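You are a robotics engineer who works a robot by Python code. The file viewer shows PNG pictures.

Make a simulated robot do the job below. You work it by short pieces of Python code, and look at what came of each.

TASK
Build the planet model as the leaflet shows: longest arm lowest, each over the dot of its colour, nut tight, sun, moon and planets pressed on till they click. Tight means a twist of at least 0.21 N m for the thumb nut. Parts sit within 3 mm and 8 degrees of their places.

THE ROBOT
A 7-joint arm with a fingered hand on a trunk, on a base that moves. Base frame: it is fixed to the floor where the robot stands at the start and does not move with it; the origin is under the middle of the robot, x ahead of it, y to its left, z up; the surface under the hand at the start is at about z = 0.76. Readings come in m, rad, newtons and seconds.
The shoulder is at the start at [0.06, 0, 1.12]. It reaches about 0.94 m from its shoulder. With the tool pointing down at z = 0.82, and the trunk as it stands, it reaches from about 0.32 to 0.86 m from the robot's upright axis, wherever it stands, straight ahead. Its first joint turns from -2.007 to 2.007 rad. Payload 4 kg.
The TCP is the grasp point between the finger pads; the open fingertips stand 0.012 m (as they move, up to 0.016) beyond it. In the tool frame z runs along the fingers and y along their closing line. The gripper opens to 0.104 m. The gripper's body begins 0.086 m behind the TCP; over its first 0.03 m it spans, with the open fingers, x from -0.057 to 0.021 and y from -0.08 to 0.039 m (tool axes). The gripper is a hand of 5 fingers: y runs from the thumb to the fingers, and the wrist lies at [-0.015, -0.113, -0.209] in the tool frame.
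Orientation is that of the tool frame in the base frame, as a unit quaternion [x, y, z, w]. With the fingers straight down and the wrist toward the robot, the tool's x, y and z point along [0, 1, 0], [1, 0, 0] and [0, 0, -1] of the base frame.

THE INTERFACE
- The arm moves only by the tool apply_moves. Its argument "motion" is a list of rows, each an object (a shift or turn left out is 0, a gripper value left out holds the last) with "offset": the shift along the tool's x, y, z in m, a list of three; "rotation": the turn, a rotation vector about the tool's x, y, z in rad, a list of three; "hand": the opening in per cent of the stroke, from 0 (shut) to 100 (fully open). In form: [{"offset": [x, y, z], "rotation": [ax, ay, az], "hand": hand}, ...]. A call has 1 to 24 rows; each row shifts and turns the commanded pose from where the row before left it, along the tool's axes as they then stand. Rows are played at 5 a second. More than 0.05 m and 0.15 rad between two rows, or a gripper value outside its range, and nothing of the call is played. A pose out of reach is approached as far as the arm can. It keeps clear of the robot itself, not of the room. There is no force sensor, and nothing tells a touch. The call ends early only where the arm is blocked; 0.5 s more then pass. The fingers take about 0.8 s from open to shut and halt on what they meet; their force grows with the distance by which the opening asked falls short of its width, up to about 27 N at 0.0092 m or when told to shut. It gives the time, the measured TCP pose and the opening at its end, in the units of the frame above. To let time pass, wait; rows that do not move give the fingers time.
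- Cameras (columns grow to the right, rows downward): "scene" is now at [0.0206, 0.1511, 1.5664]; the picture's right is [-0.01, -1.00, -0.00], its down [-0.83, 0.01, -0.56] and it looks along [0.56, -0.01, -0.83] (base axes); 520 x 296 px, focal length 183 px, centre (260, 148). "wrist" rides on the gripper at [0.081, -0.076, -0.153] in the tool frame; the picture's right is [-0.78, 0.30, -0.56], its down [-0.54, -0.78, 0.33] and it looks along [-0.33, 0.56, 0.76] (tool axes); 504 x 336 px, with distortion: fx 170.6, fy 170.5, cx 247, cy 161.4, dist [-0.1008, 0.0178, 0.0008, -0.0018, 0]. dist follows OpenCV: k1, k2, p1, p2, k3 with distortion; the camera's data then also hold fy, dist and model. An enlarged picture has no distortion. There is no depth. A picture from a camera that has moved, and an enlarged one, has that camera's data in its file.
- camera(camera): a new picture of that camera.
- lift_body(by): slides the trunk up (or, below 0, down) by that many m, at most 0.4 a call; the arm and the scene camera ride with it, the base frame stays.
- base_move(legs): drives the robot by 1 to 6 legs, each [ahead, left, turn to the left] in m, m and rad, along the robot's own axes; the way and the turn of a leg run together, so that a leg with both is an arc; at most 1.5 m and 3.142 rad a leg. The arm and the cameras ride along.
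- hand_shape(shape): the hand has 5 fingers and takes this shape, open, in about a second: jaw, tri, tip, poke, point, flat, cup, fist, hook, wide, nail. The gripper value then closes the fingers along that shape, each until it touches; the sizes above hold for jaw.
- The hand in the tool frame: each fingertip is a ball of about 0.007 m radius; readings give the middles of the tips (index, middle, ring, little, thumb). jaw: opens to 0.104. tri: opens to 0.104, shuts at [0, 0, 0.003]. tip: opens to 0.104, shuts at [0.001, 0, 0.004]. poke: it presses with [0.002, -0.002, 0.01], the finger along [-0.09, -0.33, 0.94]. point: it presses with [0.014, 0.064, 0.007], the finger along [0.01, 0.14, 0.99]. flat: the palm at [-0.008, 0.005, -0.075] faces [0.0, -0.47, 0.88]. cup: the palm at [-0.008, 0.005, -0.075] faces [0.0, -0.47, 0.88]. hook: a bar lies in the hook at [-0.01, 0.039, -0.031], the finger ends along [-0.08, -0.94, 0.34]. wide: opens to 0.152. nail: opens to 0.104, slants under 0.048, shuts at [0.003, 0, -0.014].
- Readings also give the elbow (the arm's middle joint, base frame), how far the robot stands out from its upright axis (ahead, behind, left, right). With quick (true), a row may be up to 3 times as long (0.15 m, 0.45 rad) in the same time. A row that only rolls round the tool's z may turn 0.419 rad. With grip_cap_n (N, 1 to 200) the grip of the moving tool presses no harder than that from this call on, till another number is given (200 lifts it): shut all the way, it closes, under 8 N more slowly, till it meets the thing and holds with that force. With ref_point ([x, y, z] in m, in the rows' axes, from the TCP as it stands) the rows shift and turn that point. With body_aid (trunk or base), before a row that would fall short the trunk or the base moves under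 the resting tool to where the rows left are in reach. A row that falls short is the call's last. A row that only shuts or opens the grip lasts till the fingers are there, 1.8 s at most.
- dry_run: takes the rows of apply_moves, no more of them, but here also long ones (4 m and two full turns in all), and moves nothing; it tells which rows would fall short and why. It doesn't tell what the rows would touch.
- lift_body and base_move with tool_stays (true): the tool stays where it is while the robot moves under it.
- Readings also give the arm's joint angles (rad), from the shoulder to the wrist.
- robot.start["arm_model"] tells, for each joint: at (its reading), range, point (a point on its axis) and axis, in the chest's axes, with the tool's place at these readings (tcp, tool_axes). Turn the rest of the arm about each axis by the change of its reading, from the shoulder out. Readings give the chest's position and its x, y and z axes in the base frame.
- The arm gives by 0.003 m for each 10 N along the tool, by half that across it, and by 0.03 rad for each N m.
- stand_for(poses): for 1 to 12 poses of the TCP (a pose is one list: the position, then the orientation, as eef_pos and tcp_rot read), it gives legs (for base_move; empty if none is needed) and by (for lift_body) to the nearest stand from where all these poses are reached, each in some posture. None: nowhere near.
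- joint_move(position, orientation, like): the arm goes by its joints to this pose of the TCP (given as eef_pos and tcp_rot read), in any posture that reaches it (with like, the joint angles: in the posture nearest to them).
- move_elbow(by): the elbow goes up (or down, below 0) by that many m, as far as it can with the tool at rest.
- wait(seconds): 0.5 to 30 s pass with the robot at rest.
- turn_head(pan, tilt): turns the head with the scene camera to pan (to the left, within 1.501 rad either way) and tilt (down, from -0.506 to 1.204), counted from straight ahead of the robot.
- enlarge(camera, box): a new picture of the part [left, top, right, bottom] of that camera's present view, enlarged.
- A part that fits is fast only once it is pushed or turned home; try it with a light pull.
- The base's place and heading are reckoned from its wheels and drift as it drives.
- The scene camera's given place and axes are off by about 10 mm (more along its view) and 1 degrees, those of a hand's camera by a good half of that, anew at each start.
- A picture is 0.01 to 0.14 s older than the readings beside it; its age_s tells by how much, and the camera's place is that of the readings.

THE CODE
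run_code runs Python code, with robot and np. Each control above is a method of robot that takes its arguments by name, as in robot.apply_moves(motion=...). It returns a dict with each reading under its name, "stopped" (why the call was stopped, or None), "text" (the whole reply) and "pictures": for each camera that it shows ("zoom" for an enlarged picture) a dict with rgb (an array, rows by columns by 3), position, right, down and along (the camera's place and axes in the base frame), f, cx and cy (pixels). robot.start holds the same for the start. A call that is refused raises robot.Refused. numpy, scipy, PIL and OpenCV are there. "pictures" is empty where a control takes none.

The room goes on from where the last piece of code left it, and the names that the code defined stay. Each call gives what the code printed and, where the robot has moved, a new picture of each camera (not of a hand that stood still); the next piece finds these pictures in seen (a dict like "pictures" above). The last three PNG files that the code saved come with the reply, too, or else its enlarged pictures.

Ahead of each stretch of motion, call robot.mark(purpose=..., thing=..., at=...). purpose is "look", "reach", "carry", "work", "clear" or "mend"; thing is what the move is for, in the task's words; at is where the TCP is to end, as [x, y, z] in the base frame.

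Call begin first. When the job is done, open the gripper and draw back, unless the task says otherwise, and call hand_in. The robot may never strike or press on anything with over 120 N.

Request:
begin()

```text
The code runs in /workdir/runs/start0.
time: 0.0
eef_pos: [0.4453, -0.2112, 0.9974]
tcp_rot: [0.708, 0.706, 0.0, 0.0]
gripper_width: 0.1034
shape: jaw
fingertips: [[0.006, 0.0581, 0.0024], [-0.0107, 0.0586, 0.0039], [-0.0282, 0.0586, 0.0001], [-0.0432, 0.0571, -0.0197], [-0.0003, -0.0592, 0.0024]]
joint angles: [1.66, 0.623, 1.199, 2.051, -0.572, 0.332, -0.201]
elbow: [0.0394, -0.2011, 1.4054]
trunk travel left (down, up): [-0.7, 0.29]
robot x, y, heading: [0.0001, 0.0008, 0.002]
stands out: [0.521, 0.276, 0.276, 0.283]
chest position: [0.001, -0.0011, 1.1197]
chest axes: [[1.0, 0.0, -0.0006], [0.0, 1.0, 0.0005], [0.0006, -0.0005, 1.0]]
head pan, tilt: [-0.014, 0.976]
at 0 s; pictures: scene, wrist
```

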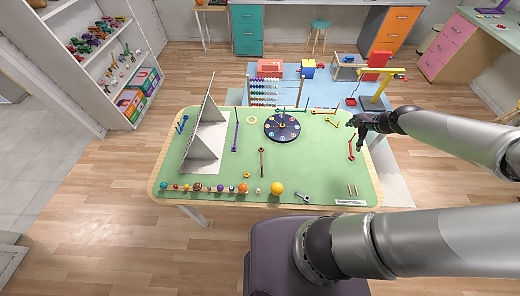

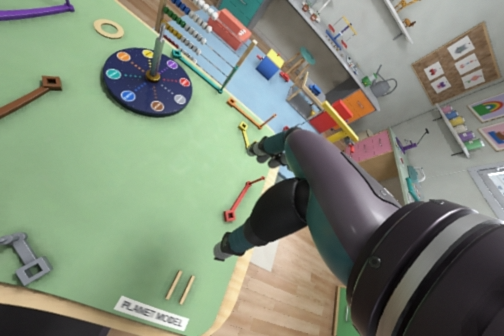

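```python
from PIL import Image
print(robot.start.keys())
print(robot.start['arm_model'])
for k,v in robot.start['pictures'].items():
    print(k,{a:b for a,b in v.items() if a!='rgb'})
def save(p,name):
    Image.fromarray(p['rgb']).save(name)
r=robot.enlarge(camera='scene',box=[140,80,390,220])
z=r['pictures']['zoom']
print({a:b for a,b in z.items() if a!='rgb'}, z['rgb'].shape)
save(z,'z1.png')
```

```text
dict_keys(['stopped', 'text', 'time', 'eef_pos', 'tcp_rot', 'gripper_width', 'shape', 'fingertips', 'joint angles', 'elbow', 'trunk travel left (down, up)', 'robot x, y, heading', 'stands out', 'chest position', 'chest axes', 'head pan, tilt', 'pictures', 'arm_model'])
{'at': [1.65911, 0.62238, 1.19956, 2.05059, -0.57247, 0.33249, -0.20071], 'range': [[-1.95477, 1.95477], [-0.31416, 2.70526], [-2.56563, 2.56563], [0.03491, 2.6529], [-2.86234, 2.86234], [-2.00713, 2.00713], [-3.00197, 3.00197]], 'point': [[0.0594, 0.0005, -0.0999], [0.0593, 0.0005, 0.0001], [0.0539, -0.0604, 0.0855], [0.0412, -0.2026, 0.2846], [0.1335, -0.21, 0.2216], [0.3297, -0.2256, 0.0879], [0.3719, -0.2256, 0.032]], 'axis': [[0.0006, -0.0005, -1.0], [0.9961, -0.0881, 0.0007], [-0.0519, -0.5804, 0.8127], [0.4278, 0.7225, 0.5432], [0.8245, -0.0656, -0.5621], [0.1589, 0.9801, 0.1187], [0.6021, -0.0009, -0.7984]], 'slides': [False, False, False, False, False, False, False], 'tcp': [0.4433, -0.2108, -0.1213], 'tool_axes': [[-0.0003, 1.0, -0.0013], [1.0, 0.0003, 0.0004], [0.0004, -0.0013, -1.0]]}
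scene {'position': array([0.0206, 0.1511, 1.5664]), 'right': array([-1.320e-02, -9.999e-01, -4.000e-04]), 'down': array([-0.828 ,  0.0112, -0.5606]), 'along': array([ 0.5605, -0.007 , -0.8281]), 'f': 182.8, 'cx': 260.0, 'cy': 148.0, 'age_s': 0.039}
wrist {'position': array([ 0.3674, -0.1298,  1.1519]), 'right': array([ 0.2969, -0.7758,  0.5568]), 'down': array([-0.7774, -0.5349, -0.3309]), 'along': array([ 0.5546, -0.3346, -0.7619]), 'f': 170.6, 'cx': 247.0, 'cy': 161.4, 'fy': 170.5, 'dist': array([-0.1008,  0.0178,  0.0008, -0.0018,  0.    ]), 'model': 'radial', 'age_s': 0.044}
{'position': array([0.0206, 0.1511, 1.5664]), 'right': array([-1.320e-02, -9.999e-01, -4.000e-04]), 'down': array([-0.828 ,  0.0112, -0.5606]), 'along': array([ 0.5605, -0.007 , -0.8281]), 'f': 380.3, 'cx': 249.6, 'cy': 143.8, 'age_s': 0.039} (296, 520, 3)
at 0 s; pictures: z1.png
```

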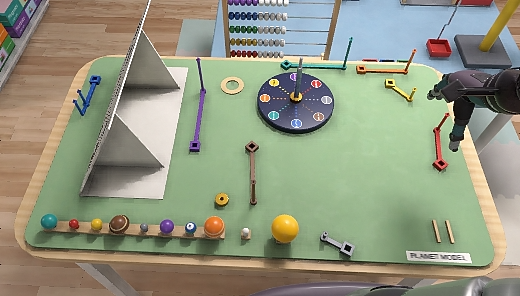

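```python
def zoom(cam,box,name=None,scale=2):
    r=robot.enlarge(camera=cam,box=[int(b) for b in box])
    z=r['pictures']['zoom']
    if name:
        im=Image.fromarray(z['rgb']); im=im.resize((im.width*scale,im.height*scale),Image.LANCZOS); im.save(name)
    return z
Z={}
Z['left']=zoom('scene',[160,65,250,180],'a.png')
Z['base']=zoom('scene',[240,100,327,150],'b.png')
Z['planets']=zoom('scene',[152,160,252,210],'c.png')
```

```text
at 0 s; pictures: a.png, b.png, c.png
```

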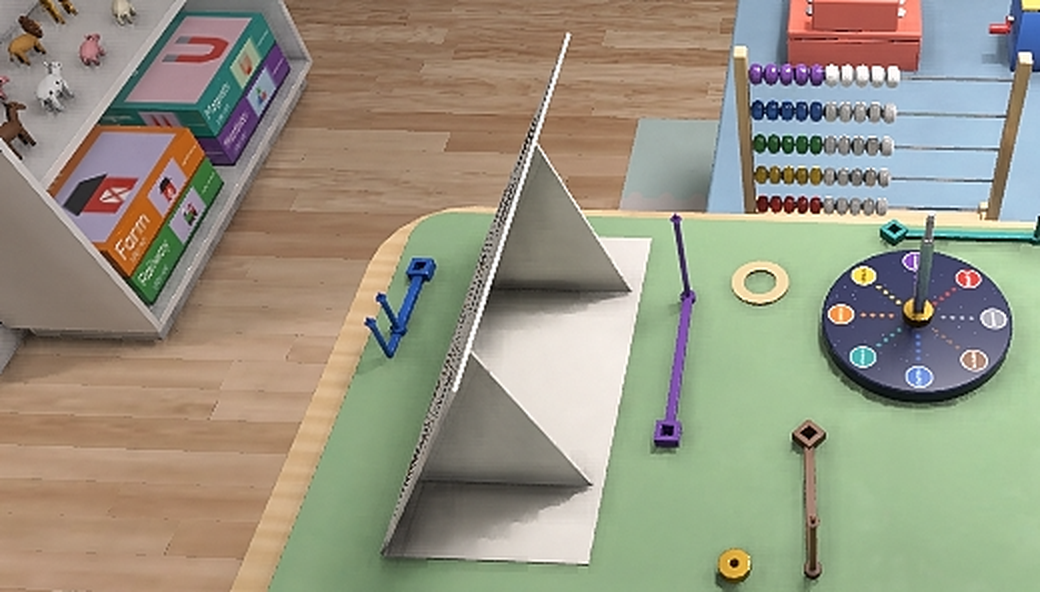

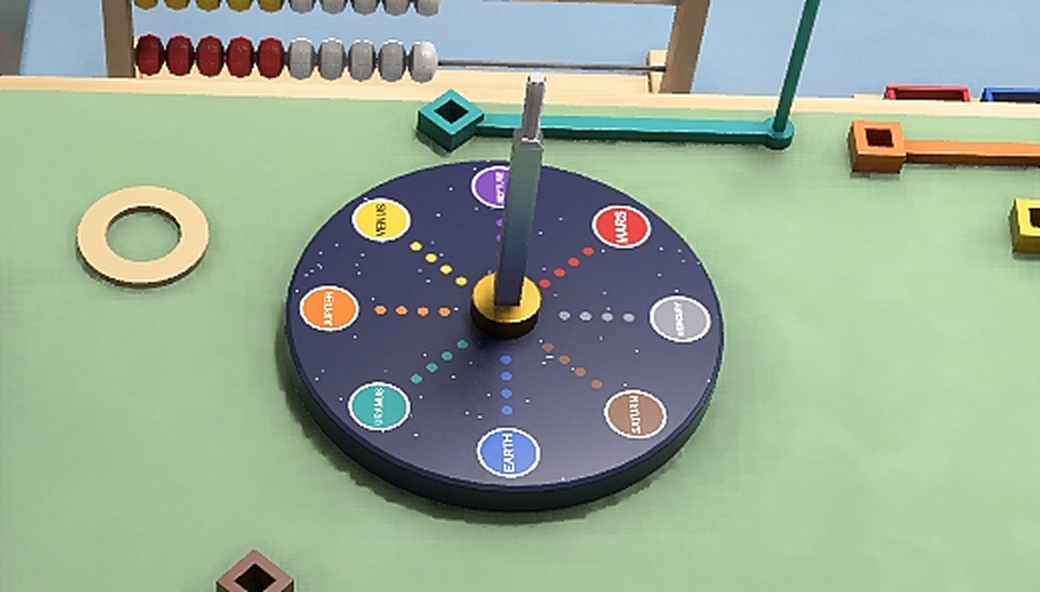

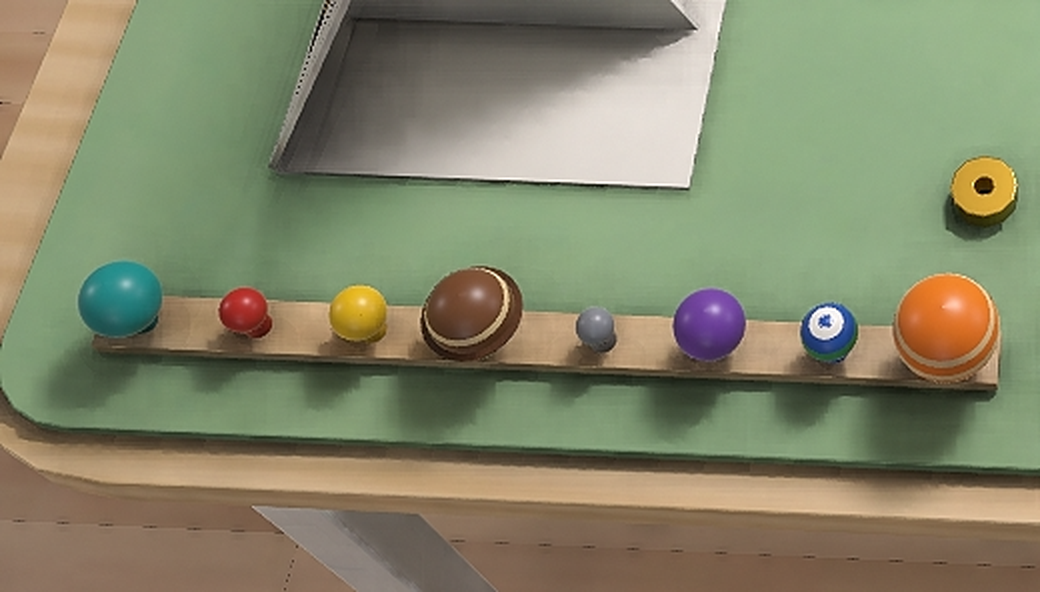

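```python
Z['r1']=zoom('scene',[295,95,382,145],'a.png')
Z['r2']=zoom('scene',[290,160,377,210],'b.png')
Z['r3']=zoom('scene',[225,145,312,205],'c.png')
```

```text
at 0 s; pictures: a.png, b.png, c.png
```

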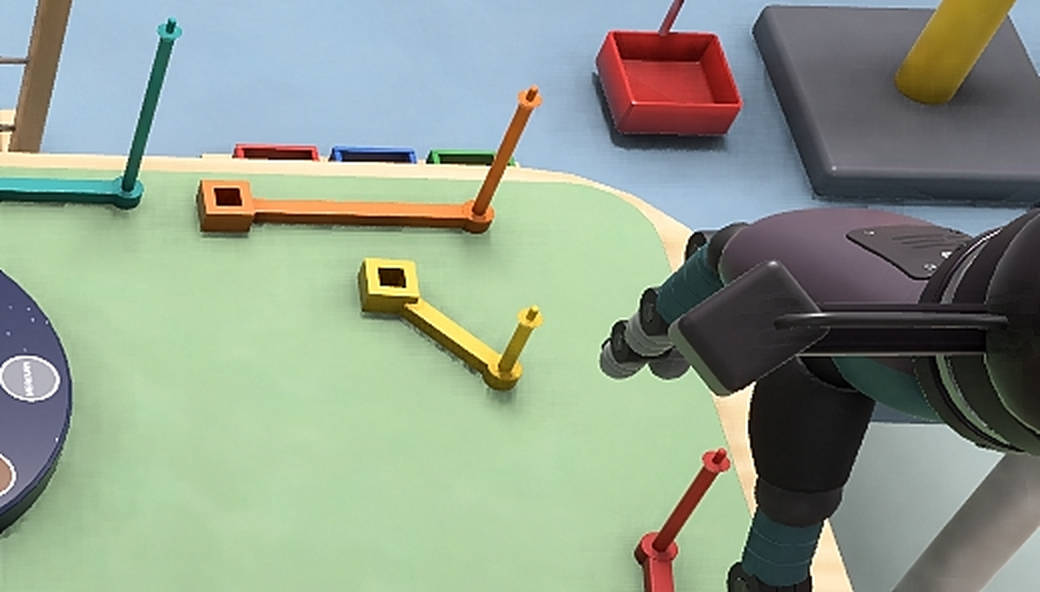

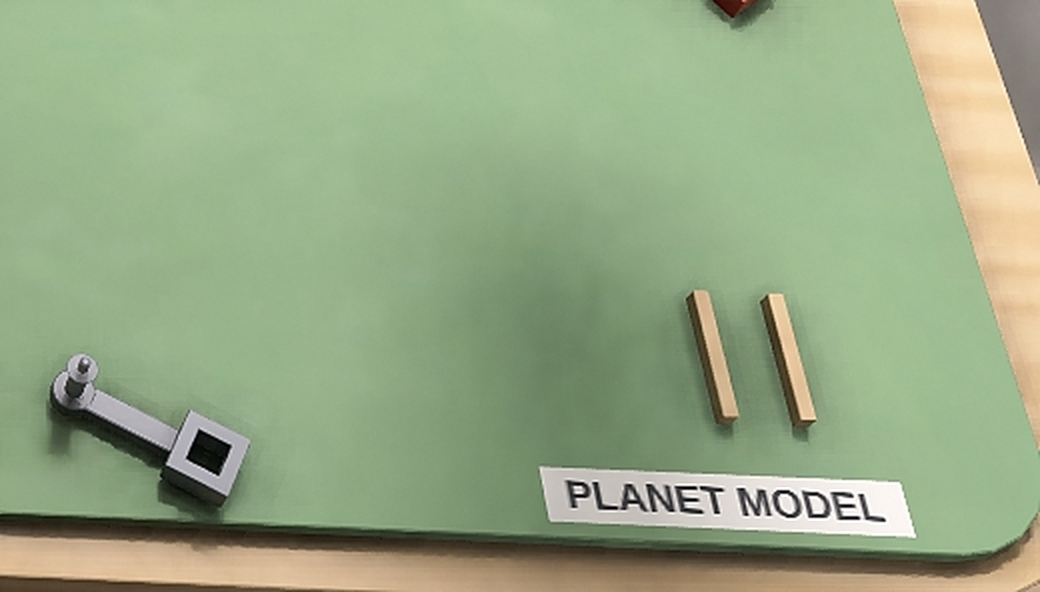

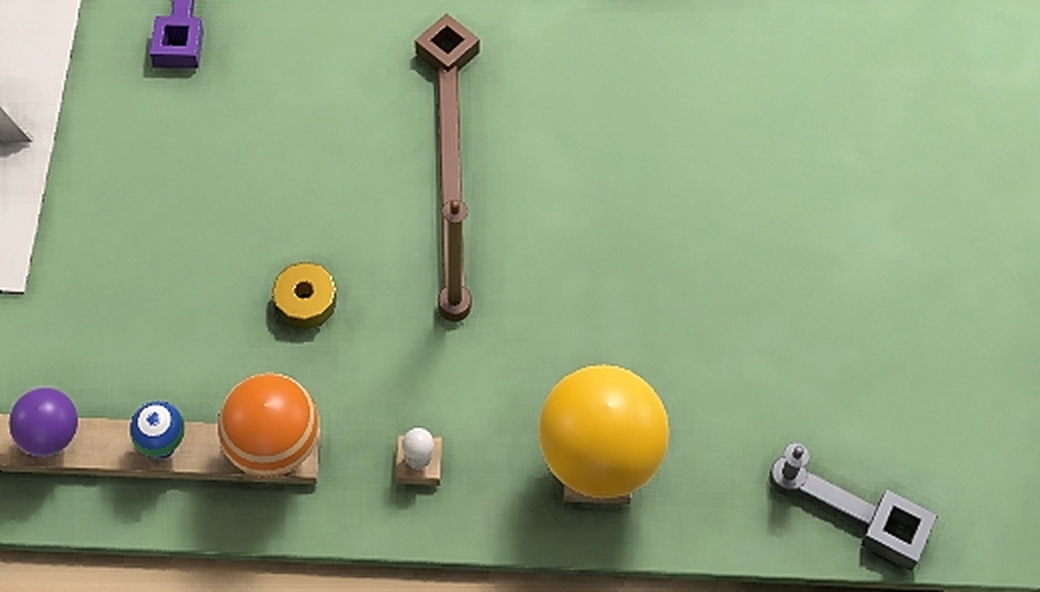

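```python
Z['w1']=zoom('wrist',[90,0,230,120],'a.png')
Z['w2']=zoom('wrist',[0,200,130,300],'b.png')
Z['w3']=zoom('wrist',[190,90,300,230],'c.png')
print({a:b for a,b in Z['w1'].items() if a!='rgb'})
```

```text
{'position': array([ 0.3674, -0.1298,  1.1519]), 'right': array([ 0.2969, -0.7758,  0.5568]), 'down': array([-0.7774, -0.5349, -0.3309]), 'along': array([ 0.5546, -0.3346, -0.7619]), 'f': 388.7, 'cx': 477.6, 'cy': 426.8, 'age_s': 0.044}
at 0 s; pictures: a.png, b.png, c.png
```

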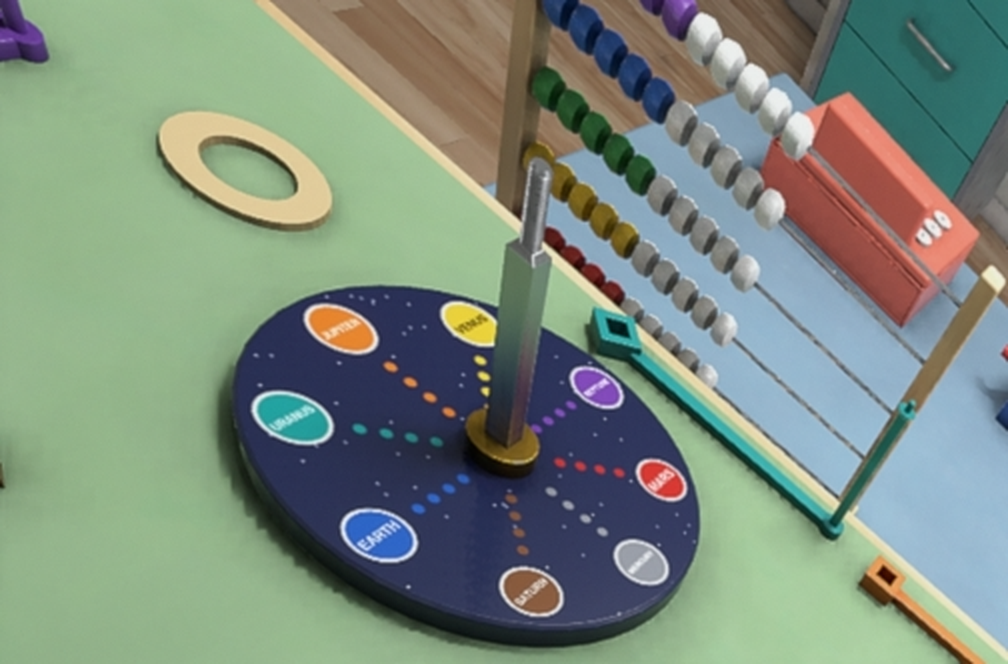

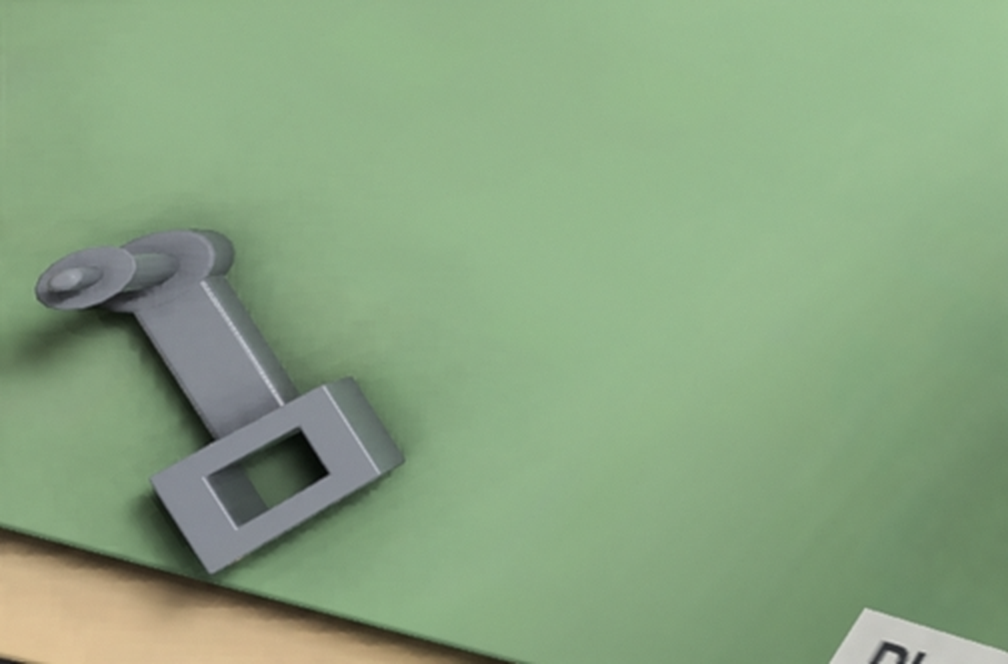

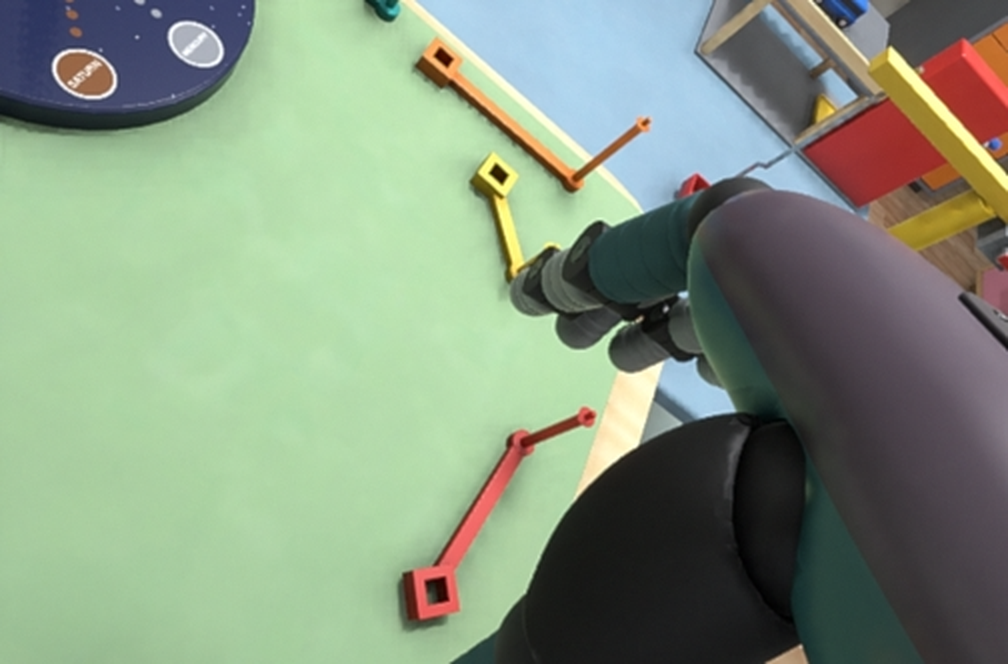

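```python
import cv2
from scipy.spatial.transform import Rotation as Rot
np.set_printoptions(precision=4,suppress=True)
def ray(p,u,v):
    if 'dist' in p:
        K=np.array([[p['f'],0,p['cx']],[0,p.get('fy',p['f']),p['cy']],[0,0,1]])
        xy=cv2.undistortPoints(np.array([[[u,v]]],float),K,np.array(p['dist']))[0,0]
    else:
        xy=np.array([(u-p['cx'])/p['f'],(v-p['cy'])/p['f']])
    d=xy[0]*np.array(p['right'])+xy[1]*np.array(p['down'])+np.array(p['along'])
    return np.array(p['position']),d/np.linalg.norm(d)
def onz(p,u,v,z):
    o,d=ray(p,u,v); return o+d*(z-o[2])/d[2]
def proj(p,X):
    X=np.array(X)-p['position']
    c=np.array([X@p['right'],X@p['down'],X@p['along']])
    x,y=c[0]/c[2],c[1]/c[2]
    if 'dist' in p:
        k1,k2,p1,p2,k3=p['dist']; r2=x*x+y*y; s=1+k1*r2+k2*r2*r2+k3*r2**3
        x,y=x*s+2*p1*x*y+p2*(r2+2*x*x), y*s+p1*(r2+2*y*y)+2*p2*x*y
    return np.array([p['cx']+p['f']*x,p['cy']+p.get('fy',p['f'])*y])
def tri(obs):
    A=np.zeros((3,3));b=np.zeros(3);R=[]
    for p,u,v in obs:
        o,d=ray(p,u,v);M=np.eye(3)-np.outer(d,d);A+=M;b+=M@o;R.append((o,M))
    X=np.linalg.solve(A,b)
    return X,[float(np.linalg.norm(M@(X-o))) for o,M in R]
h=lambda k,u,v,z: onz(Z[k],u/2,v/2,z)
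print('post foot',h('base',507,300,0.785),h('w1',503,443,0.785))
print('post top',tri([(Z['base'],536/2,77/2),(Z['w1'],541/2,162/2)]))
print('post shoulder',tri([(Z['base'],528/2,142/2),(Z['w1'],529/2,252/2)]))
for n,a,b in [('earth',(508,452),(379,535)),('jup',(329,308),(341,328)),('mars',(621,226),(661,480)),('merc',(680,319),(640,562)),('sat',(635,413),(531,591)),('ur',(379,405),(292,417)),('ven',(381,219),(470,323)),('ring',(143,234),(245,169))]:
    print(n,tri([(Z['base'],a[0]/2,a[1]/2),(Z['w1'],b[0]/2,b[1]/2)]))
print('grey hub',tri([(Z['r2'],207/2,452/2),(Z['w2'],267/2,476/2)]))
print('leaflet near', h('left',383,553,0.76),h('left',588,563,0.76),h('left',651,238,0.76))
print('blue',h('left',421,266,0.772),h('left',390,352,0.765))
print('purple',h('left',668,431,0.772),h('left',688,297,0.765))
print('brown',h('left',809,433,0.772),h('left',813,570,0.765))
print('nut',h('left',734,563,0.772))
print('teal',h('base',450,113,0.772),h('base',779,132,0.765))
print('orange',h('r1',226,197,0.772),h('r1',479,214,0.765))
print('yellow',h('r1',390,277,0.772),h('r1',503,371,0.765))
print('red',h('w3',434,591,0.772),h('w3',520,443,0.765))
print('grey',h('r2',207,452,0.772),h('r2',75,391,0.765))
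print('rack',h('planets',120,298,0.80),h('planets',946,326,0.80))
print('sun',h('r3',604,431,0.81),'moon',h('r3',418,445,0.79))
print('sticks',h('r2',712,355,0.765),h('r2',787,357,0.765))
S0=robot.start['pictures']['scene']
for uv in [(147,195),(220,107),(360,108),(383,205),(180,108)]: print('table',onz(S0,*uv,0.76))
```

```text
post foot [0.702  0.0163 0.785 ] [0.6866 0.031  0.785 ]
post top (array([0.6765, 0.0241, 0.9423]), [0.006355520076793315, 0.006355520076793361])
post shoulder (array([0.6746, 0.0233, 0.9083]), [0.005680893708919623, 0.005680893708919582])
earth (array([0.5914, 0.026 , 0.804 ]), [0.004576914637587163, 0.0045769146375871025])
jup (array([0.678 , 0.1023, 0.8005]), [0.005101160694125567, 0.005101160694125668])
mars (array([ 0.7236, -0.037 ,  0.8042]), [0.005368429673631767, 0.0053684296736314545])
merc (array([ 0.6623, -0.0572,  0.8087]), [0.004929676590842537, 0.004929676590842723])
sat (array([ 0.6091, -0.0312,  0.8081]), [0.004642411689886122, 0.0046424116898859695])
ur (array([0.6193, 0.0816, 0.802 ]), [0.005143675012038698, 0.005143675012038737])
ven (array([0.7322, 0.0761, 0.8014]), [0.005465698610182873, 0.005465698610182703])
ring (array([0.7386, 0.1901, 0.785 ]), [0.006004614441464672, 0.006004614441464519])
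grey hub (array([ 0.2793, -0.0534,  0.7969]), [0.0003161500817043625, 0.0003161500817043701])
leaflet near [0.4276 0.5449 0.76  ] [0.4146 0.3492 0.76  ] [0.8425 0.3229 0.76  ]
blue [0.7887 0.5821 0.772 ] [0.6678 0.5922 0.765 ]
purple [0.5555 0.2819 0.772 ] [0.7431 0.2727 0.765 ]
brown [0.5511 0.1386 0.772 ] [0.4021 0.1373 0.765 ]
nut [0.4069 0.2106 0.772 ]
teal [0.841  0.0331 0.772 ] [ 0.8321 -0.1373  0.765 ]
orange [ 0.8201 -0.1845  0.772 ] [ 0.8133 -0.3151  0.765 ]
yellow [ 0.7636 -0.2562  0.772 ] [ 0.7076 -0.301   0.765 ]
red [ 0.4806 -0.3061  0.772 ] [ 0.5869 -0.3293  0.765 ]
grey [ 0.2875 -0.0603  0.772 ] [ 0.3142 -0.0153  0.765 ]
rack [0.3453 0.5765 0.8   ] [0.3279 0.2226 0.8   ]
sun [0.3183 0.0737 0.81  ] moon [0.3207 0.1557 0.79  ]
sticks [ 0.3253 -0.2635  0.765 ] [ 0.3241 -0.2922  0.765 ]
table [0.3158 0.6605 0.76  ]
table [0.8808 0.3914 0.76  ]
table [ 0.8599 -0.4848  0.76  ]
table [ 0.2565 -0.3925  0.76  ]
table [0.8753 0.6406 0.76  ]
at 0 s; pictures: none, as the robot has not moved
```

```python
import pickle,os
def state():
    r=robot.camera(camera='scene'); return r
r=state(); print(r.keys()); print(r['text'][:600])
def mosaic(cam,box,mag=6):
    "sharp big pinhole picture of box (in the camera's own pixels)"
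    W,H=(520,296) if cam=='scene' else (504,336)
    l,t,rr,b=box; tw,th=W/mag,H/mag
    nx=max(1,int(np.ceil((rr-l-tw)/(tw*0.85)))+1); ny=max(1,int(np.ceil((b-t-th)/(th*0.85)))+1)
    tiles=[]
    for j in range(ny):
        for i in range(nx):
            x0=l+(rr-l-tw)*(i/(nx-1) if nx>1 else .5); y0=t+(b-t-th)*(j/(ny-1) if ny>1 else .5)
            x0=min(max(0,x0),W-tw); y0=min(max(0,y0),H-th)
            tiles.append(robot.enlarge(camera=cam,box=[int(x0),int(y0),int(x0)+int(round(tw)),int(y0)+int(round(th))])['pictures']['zoom'])
    f=(182.8 if cam=='scene' else 170.6)*mag
    x0=min((0-p['cx'])/p['f'] for p in tiles);x1=max((W-p['cx'])/p['f'] for p in tiles)
    y0=min((0-p['cy'])/p['f'] for p in tiles);y1=max((H-p['cy'])/p['f'] for p in tiles)
    cx,cy=-x0*f,-y0*f; w,h=int((x1-x0)*f),int((y1-y0)*f)
    acc=np.zeros((h,w,3),np.float32);ws=np.zeros((h,w),np.float32)
    wt=np.minimum.outer(np.minimum(np.arange(H)+1,H-np.arange(H)),np.minimum(np.arange(W)+1,W-np.arange(W))).astype(np.float32)**2
    for p in tiles:
        s=f/p['f']
        # pixel centres at integer+0.5
        M=np.array([[s,0,cx-s*p['cx']+0.5*s-0.5],[0,s,cy-s*p['cy']+0.5*s-0.5]])
        ww=cv2.warpAffine(wt,M,(w,h)); acc+=cv2.warpAffine(p['rgb'].astype(np.float32),M,(w,h),flags=cv2.INTER_CUBIC,borderMode=cv2.BORDER_REPLICATE)*ww[...,None]; ws+=ww
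    out={k:tiles[0][k] for k in('position','right','down','along')}
    out.update(rgb=np.clip(acc/np.maximum(ws,1e-6)[...,None],0,255).astype(np.uint8),f=f,cx=cx,cy=cy,cam=cam,ntiles=len(tiles))
    return out
import time
t=time.time()
P={}
P['s0']=mosaic('scene',[142,68,388,212])
P['w0']=mosaic('wrist',[0,0,290,336],mag=4)
print(time.time()-t,P['s0']['rgb'].shape,P['w0']['rgb'].shape,P['s0']['ntiles'],P['w0']['ntiles'])
save(P['s0'],'a.png'); save(P['w0'],'b.png')
print(robot.camera(camera='wrist')['text'][:300])
```

```text
dict_keys(['stopped', 'text', 'taken', 'pictures'])
taken
21.810182332992554 (860, 1475, 3) (1565, 1373, 3) 16 15
taken
at 0 s; pictures: a.png, b.png
```

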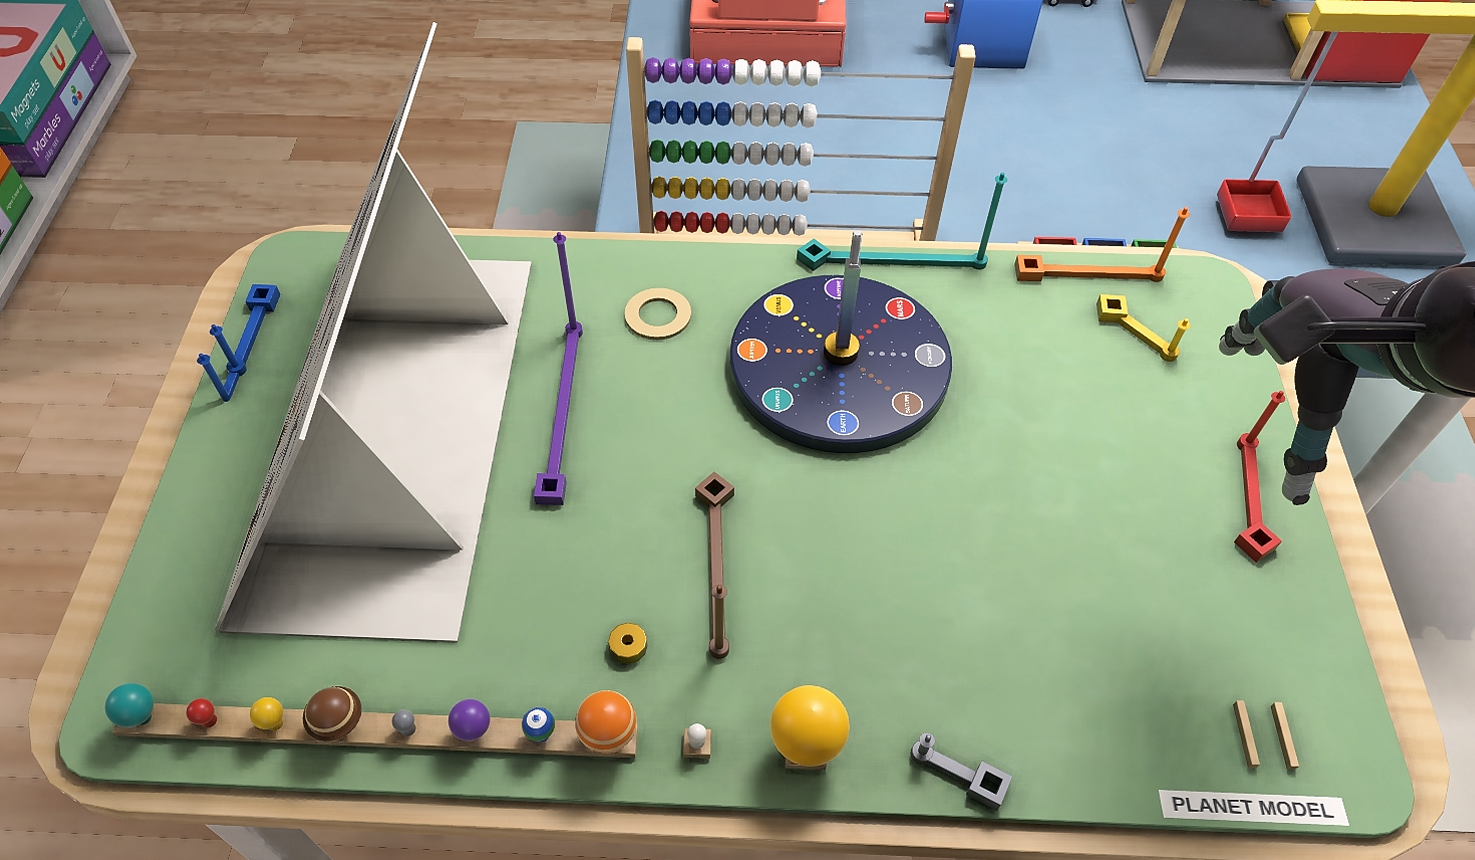

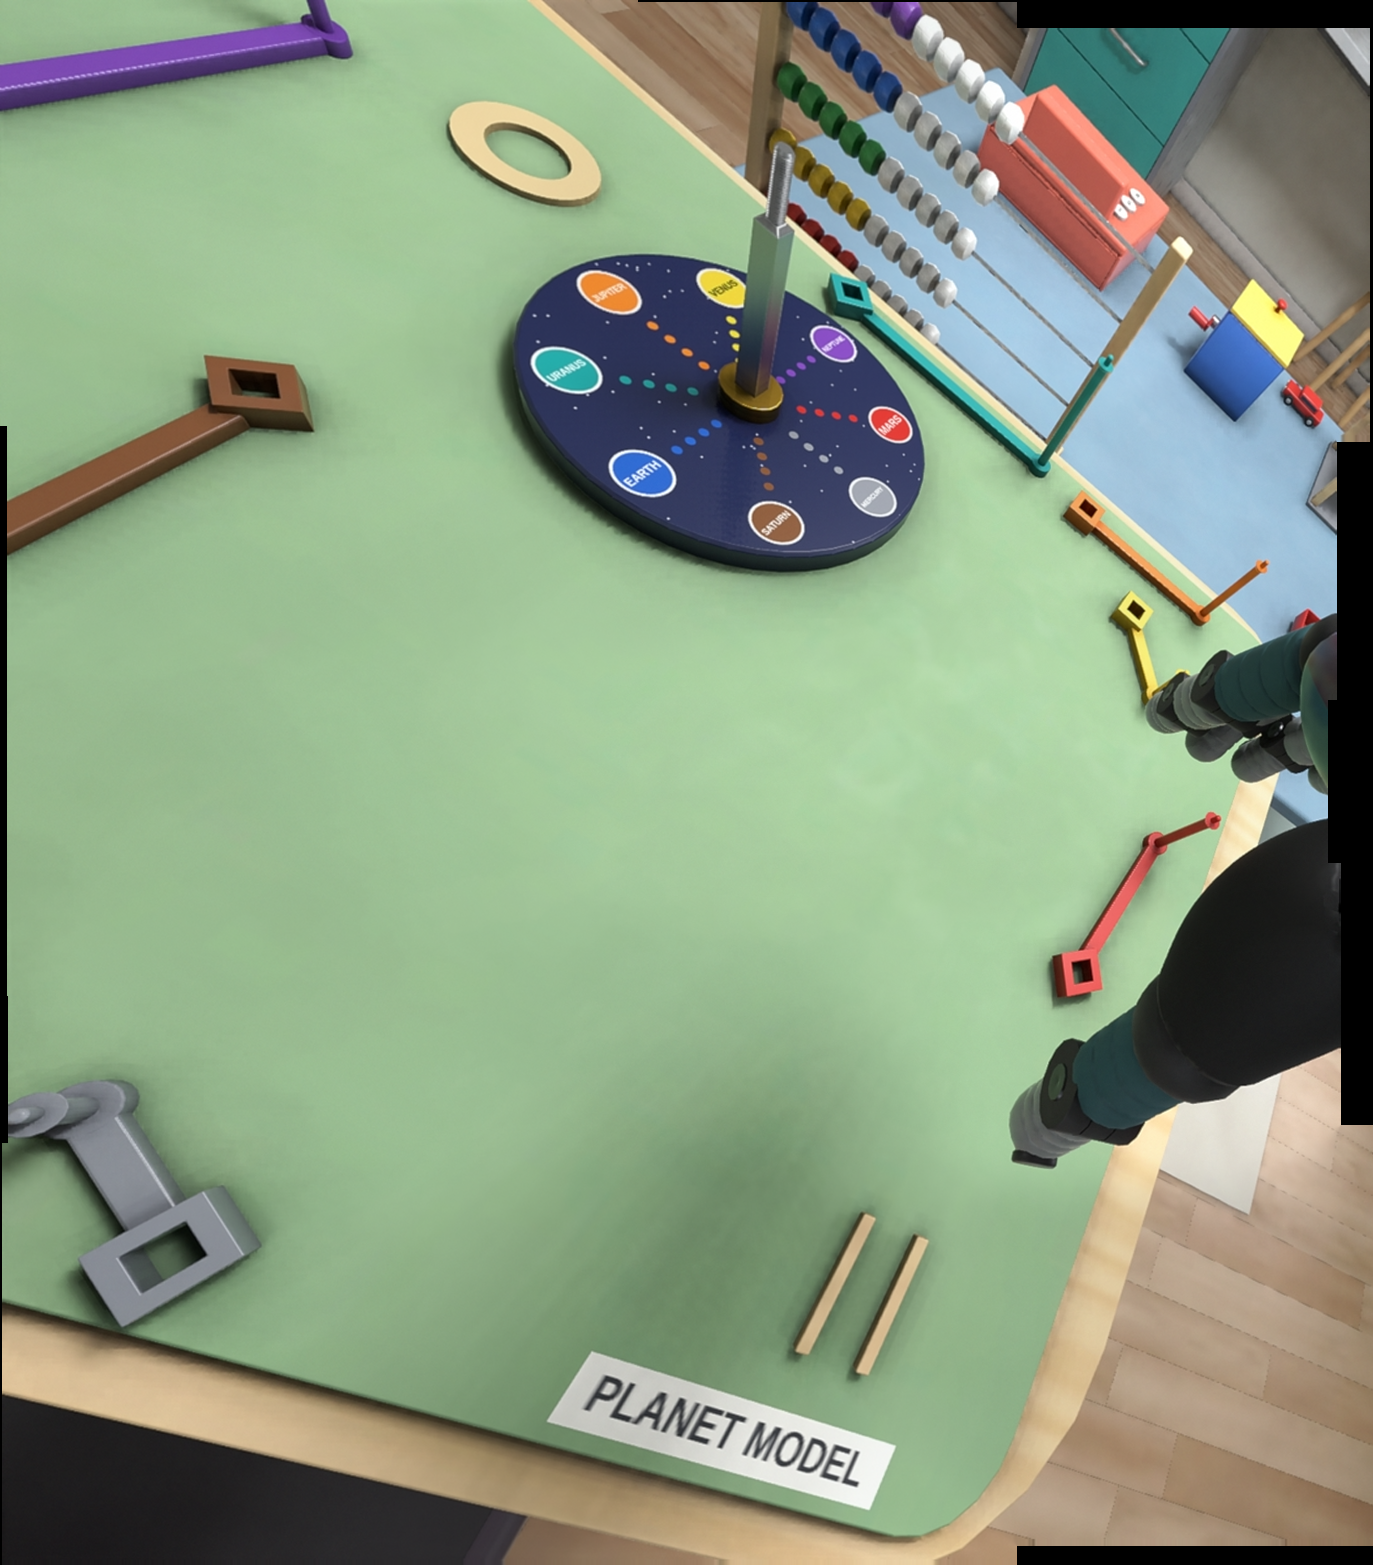

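```python
robot.mark(purpose='look',thing='leaflet',at=[0.445,0.24,0.997])
r=robot.base_move(legs=[[0,0.45,0]])
print(r['text'])
last=r
P['s1']=mosaic('scene',[205,60,470,222])
save(P['s1'],'a.png')
```

```text
time: 2.8
eef_pos: [0.4426, 0.2393, 0.9968]
tcp_rot: [0.713, 0.702, 0.0, -0.001]
gripper_width: 0.1034
shape: jaw
fingertips: [[0.006, 0.0581, 0.0024], [-0.0107, 0.0586, 0.0039], [-0.0282, 0.0586, 0.0001], [-0.0432, 0.0571, -0.0197], [-0.0003, -0.0592, 0.0024]]
joint angles: [1.66, 0.623, 1.201, 2.051, -0.572, 0.333, -0.201]
elbow: [0.042, 0.2582, 1.4041]
trunk travel left (down, up): [-0.7, 0.29]
robot x, y, heading: [0.0013, 0.461, -0.017]
stands out: [0.52, 0.276, 0.276, 0.283]
chest position: [0.0036, 0.4591, 1.1203]
chest axes: [[0.9999, -0.0164, -0.0006], [0.0164, 0.9999, 0.001], [0.0006, -0.001, 1.0]]
head pan, tilt: [-0.014, 0.976]
at 3 s; pictures: scene, wrist, a.png
```

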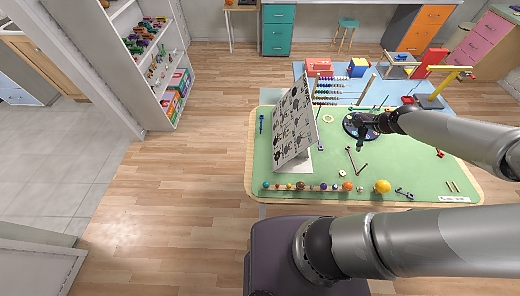

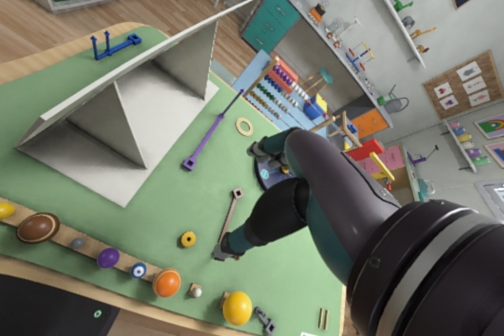

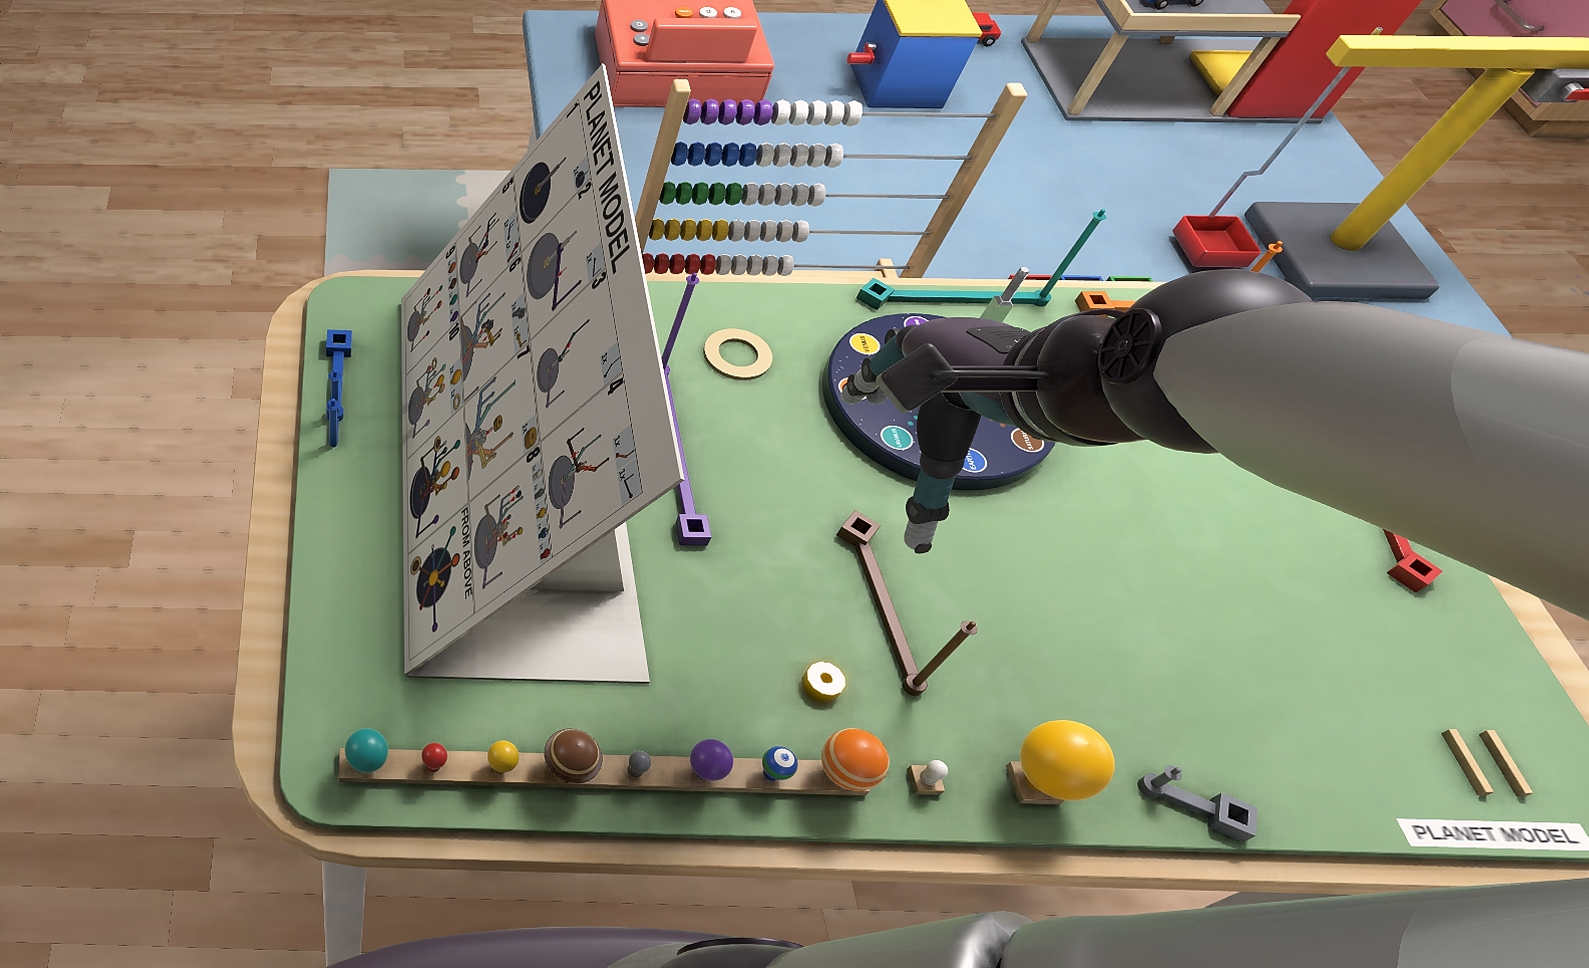

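```python
L=mosaic('scene',[262,66,328,178],mag=10)
c=[(604,66),(683,483),(407,675),(402,300)]
pts=[]
for u,v in c:
    o,d=ray(P['s1'],u,v); pts.append(proj(L,o+d))
Hh=cv2.getPerspectiveTransform(np.float32(pts),np.float32([[0,0],[2100,0],[2100,1500],[0,1500]]))
LF=cv2.warpPerspective(L['rgb'],Hh,(2100,1500),flags=cv2.INTER_CUBIC)
LF=np.clip(LF.astype(float)*1.45,0,255).astype(np.uint8)
Image.fromarray(LF).resize((1540,1100)).save('a.png')
P['w1']=mosaic('wrist',[0,0,300,336],mag=4)
save(P['w1'],'b.png')
```

```text
at 3 s; pictures: a.png, b.png
```

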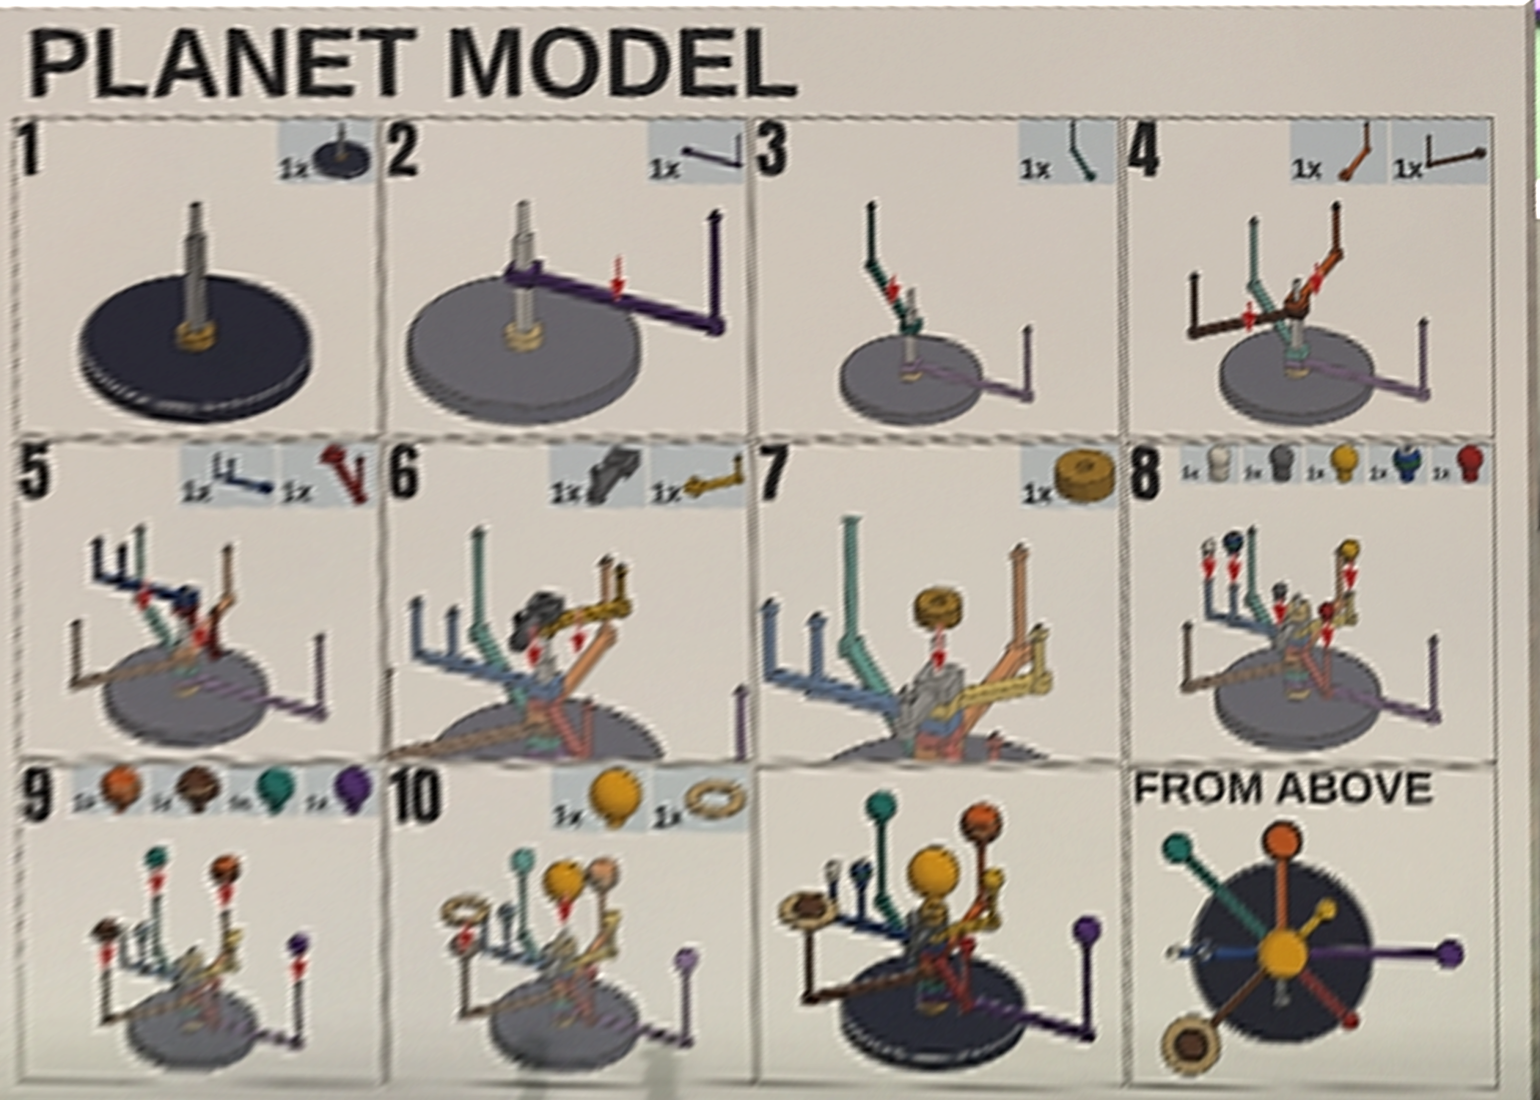

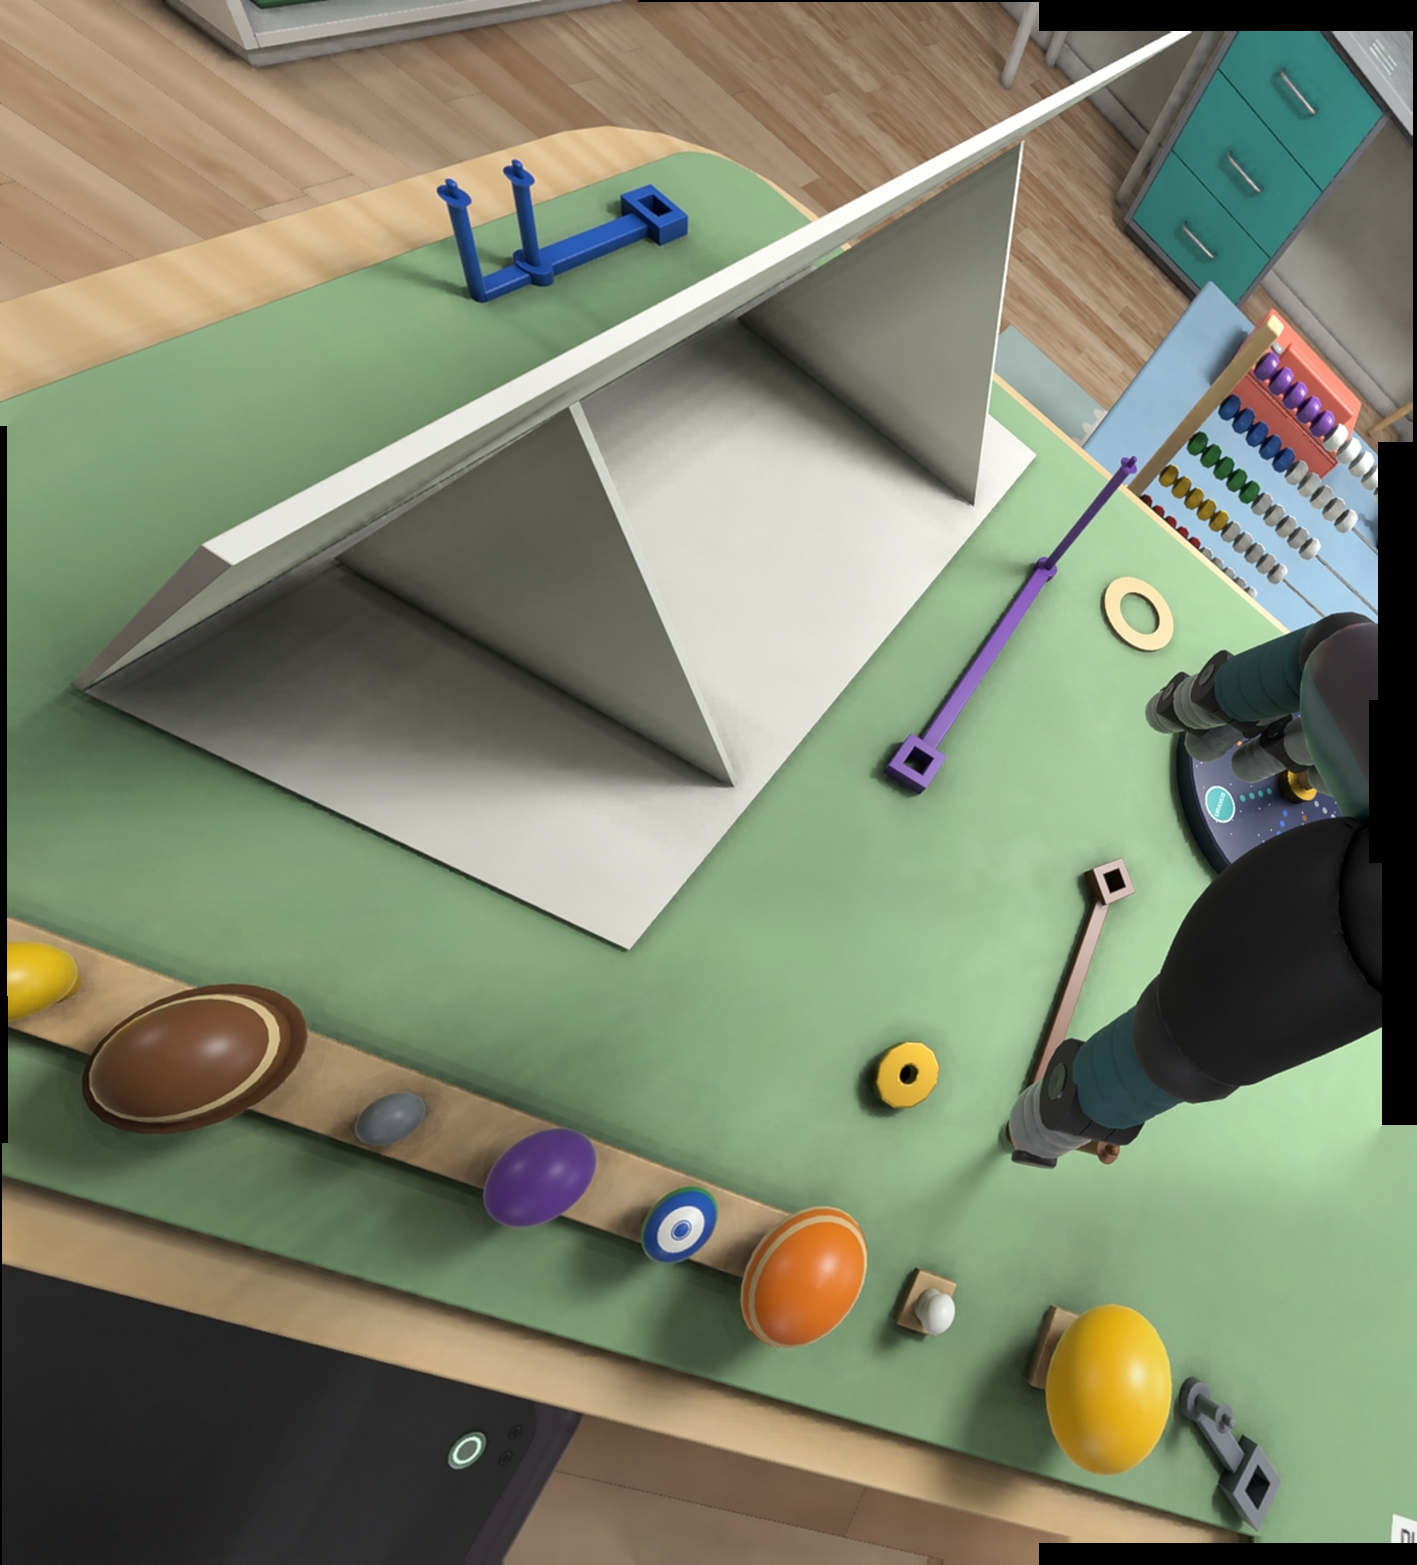

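```python
Image.fromarray(LF[1030:1500,500:2060]).save('a.png')
Image.fromarray(LF[590:1050,500:2060]).save('b.png')
def crop(p,X,half,name=None,out=700):
    u,v=proj(p,X) if len(X)==3 else X
    s=out/(2*half)
    M=np.array([[s,0,(half-u+0.5)*s-0.5],[0,s,(half-v+0.5)*s-0.5]])
    q={k:p[k] for k in('position','right','down','along')}
    q.update(rgb=cv2.warpAffine(p['rgb'],M,(out,out),flags=cv2.INTER_CUBIC),f=p['f']*s,cx=(p['cx']-u+half)*s,cy=(p['cy']-v+half)*s)
    if name: save(q,name)
    return q
Image.fromarray(P['s1']['rgb'][700:850,320:1280]).resize((1920,300),Image.LANCZOS).save('c.png')
```

```text
at 3 s; pictures: a.png, b.png, c.png
```

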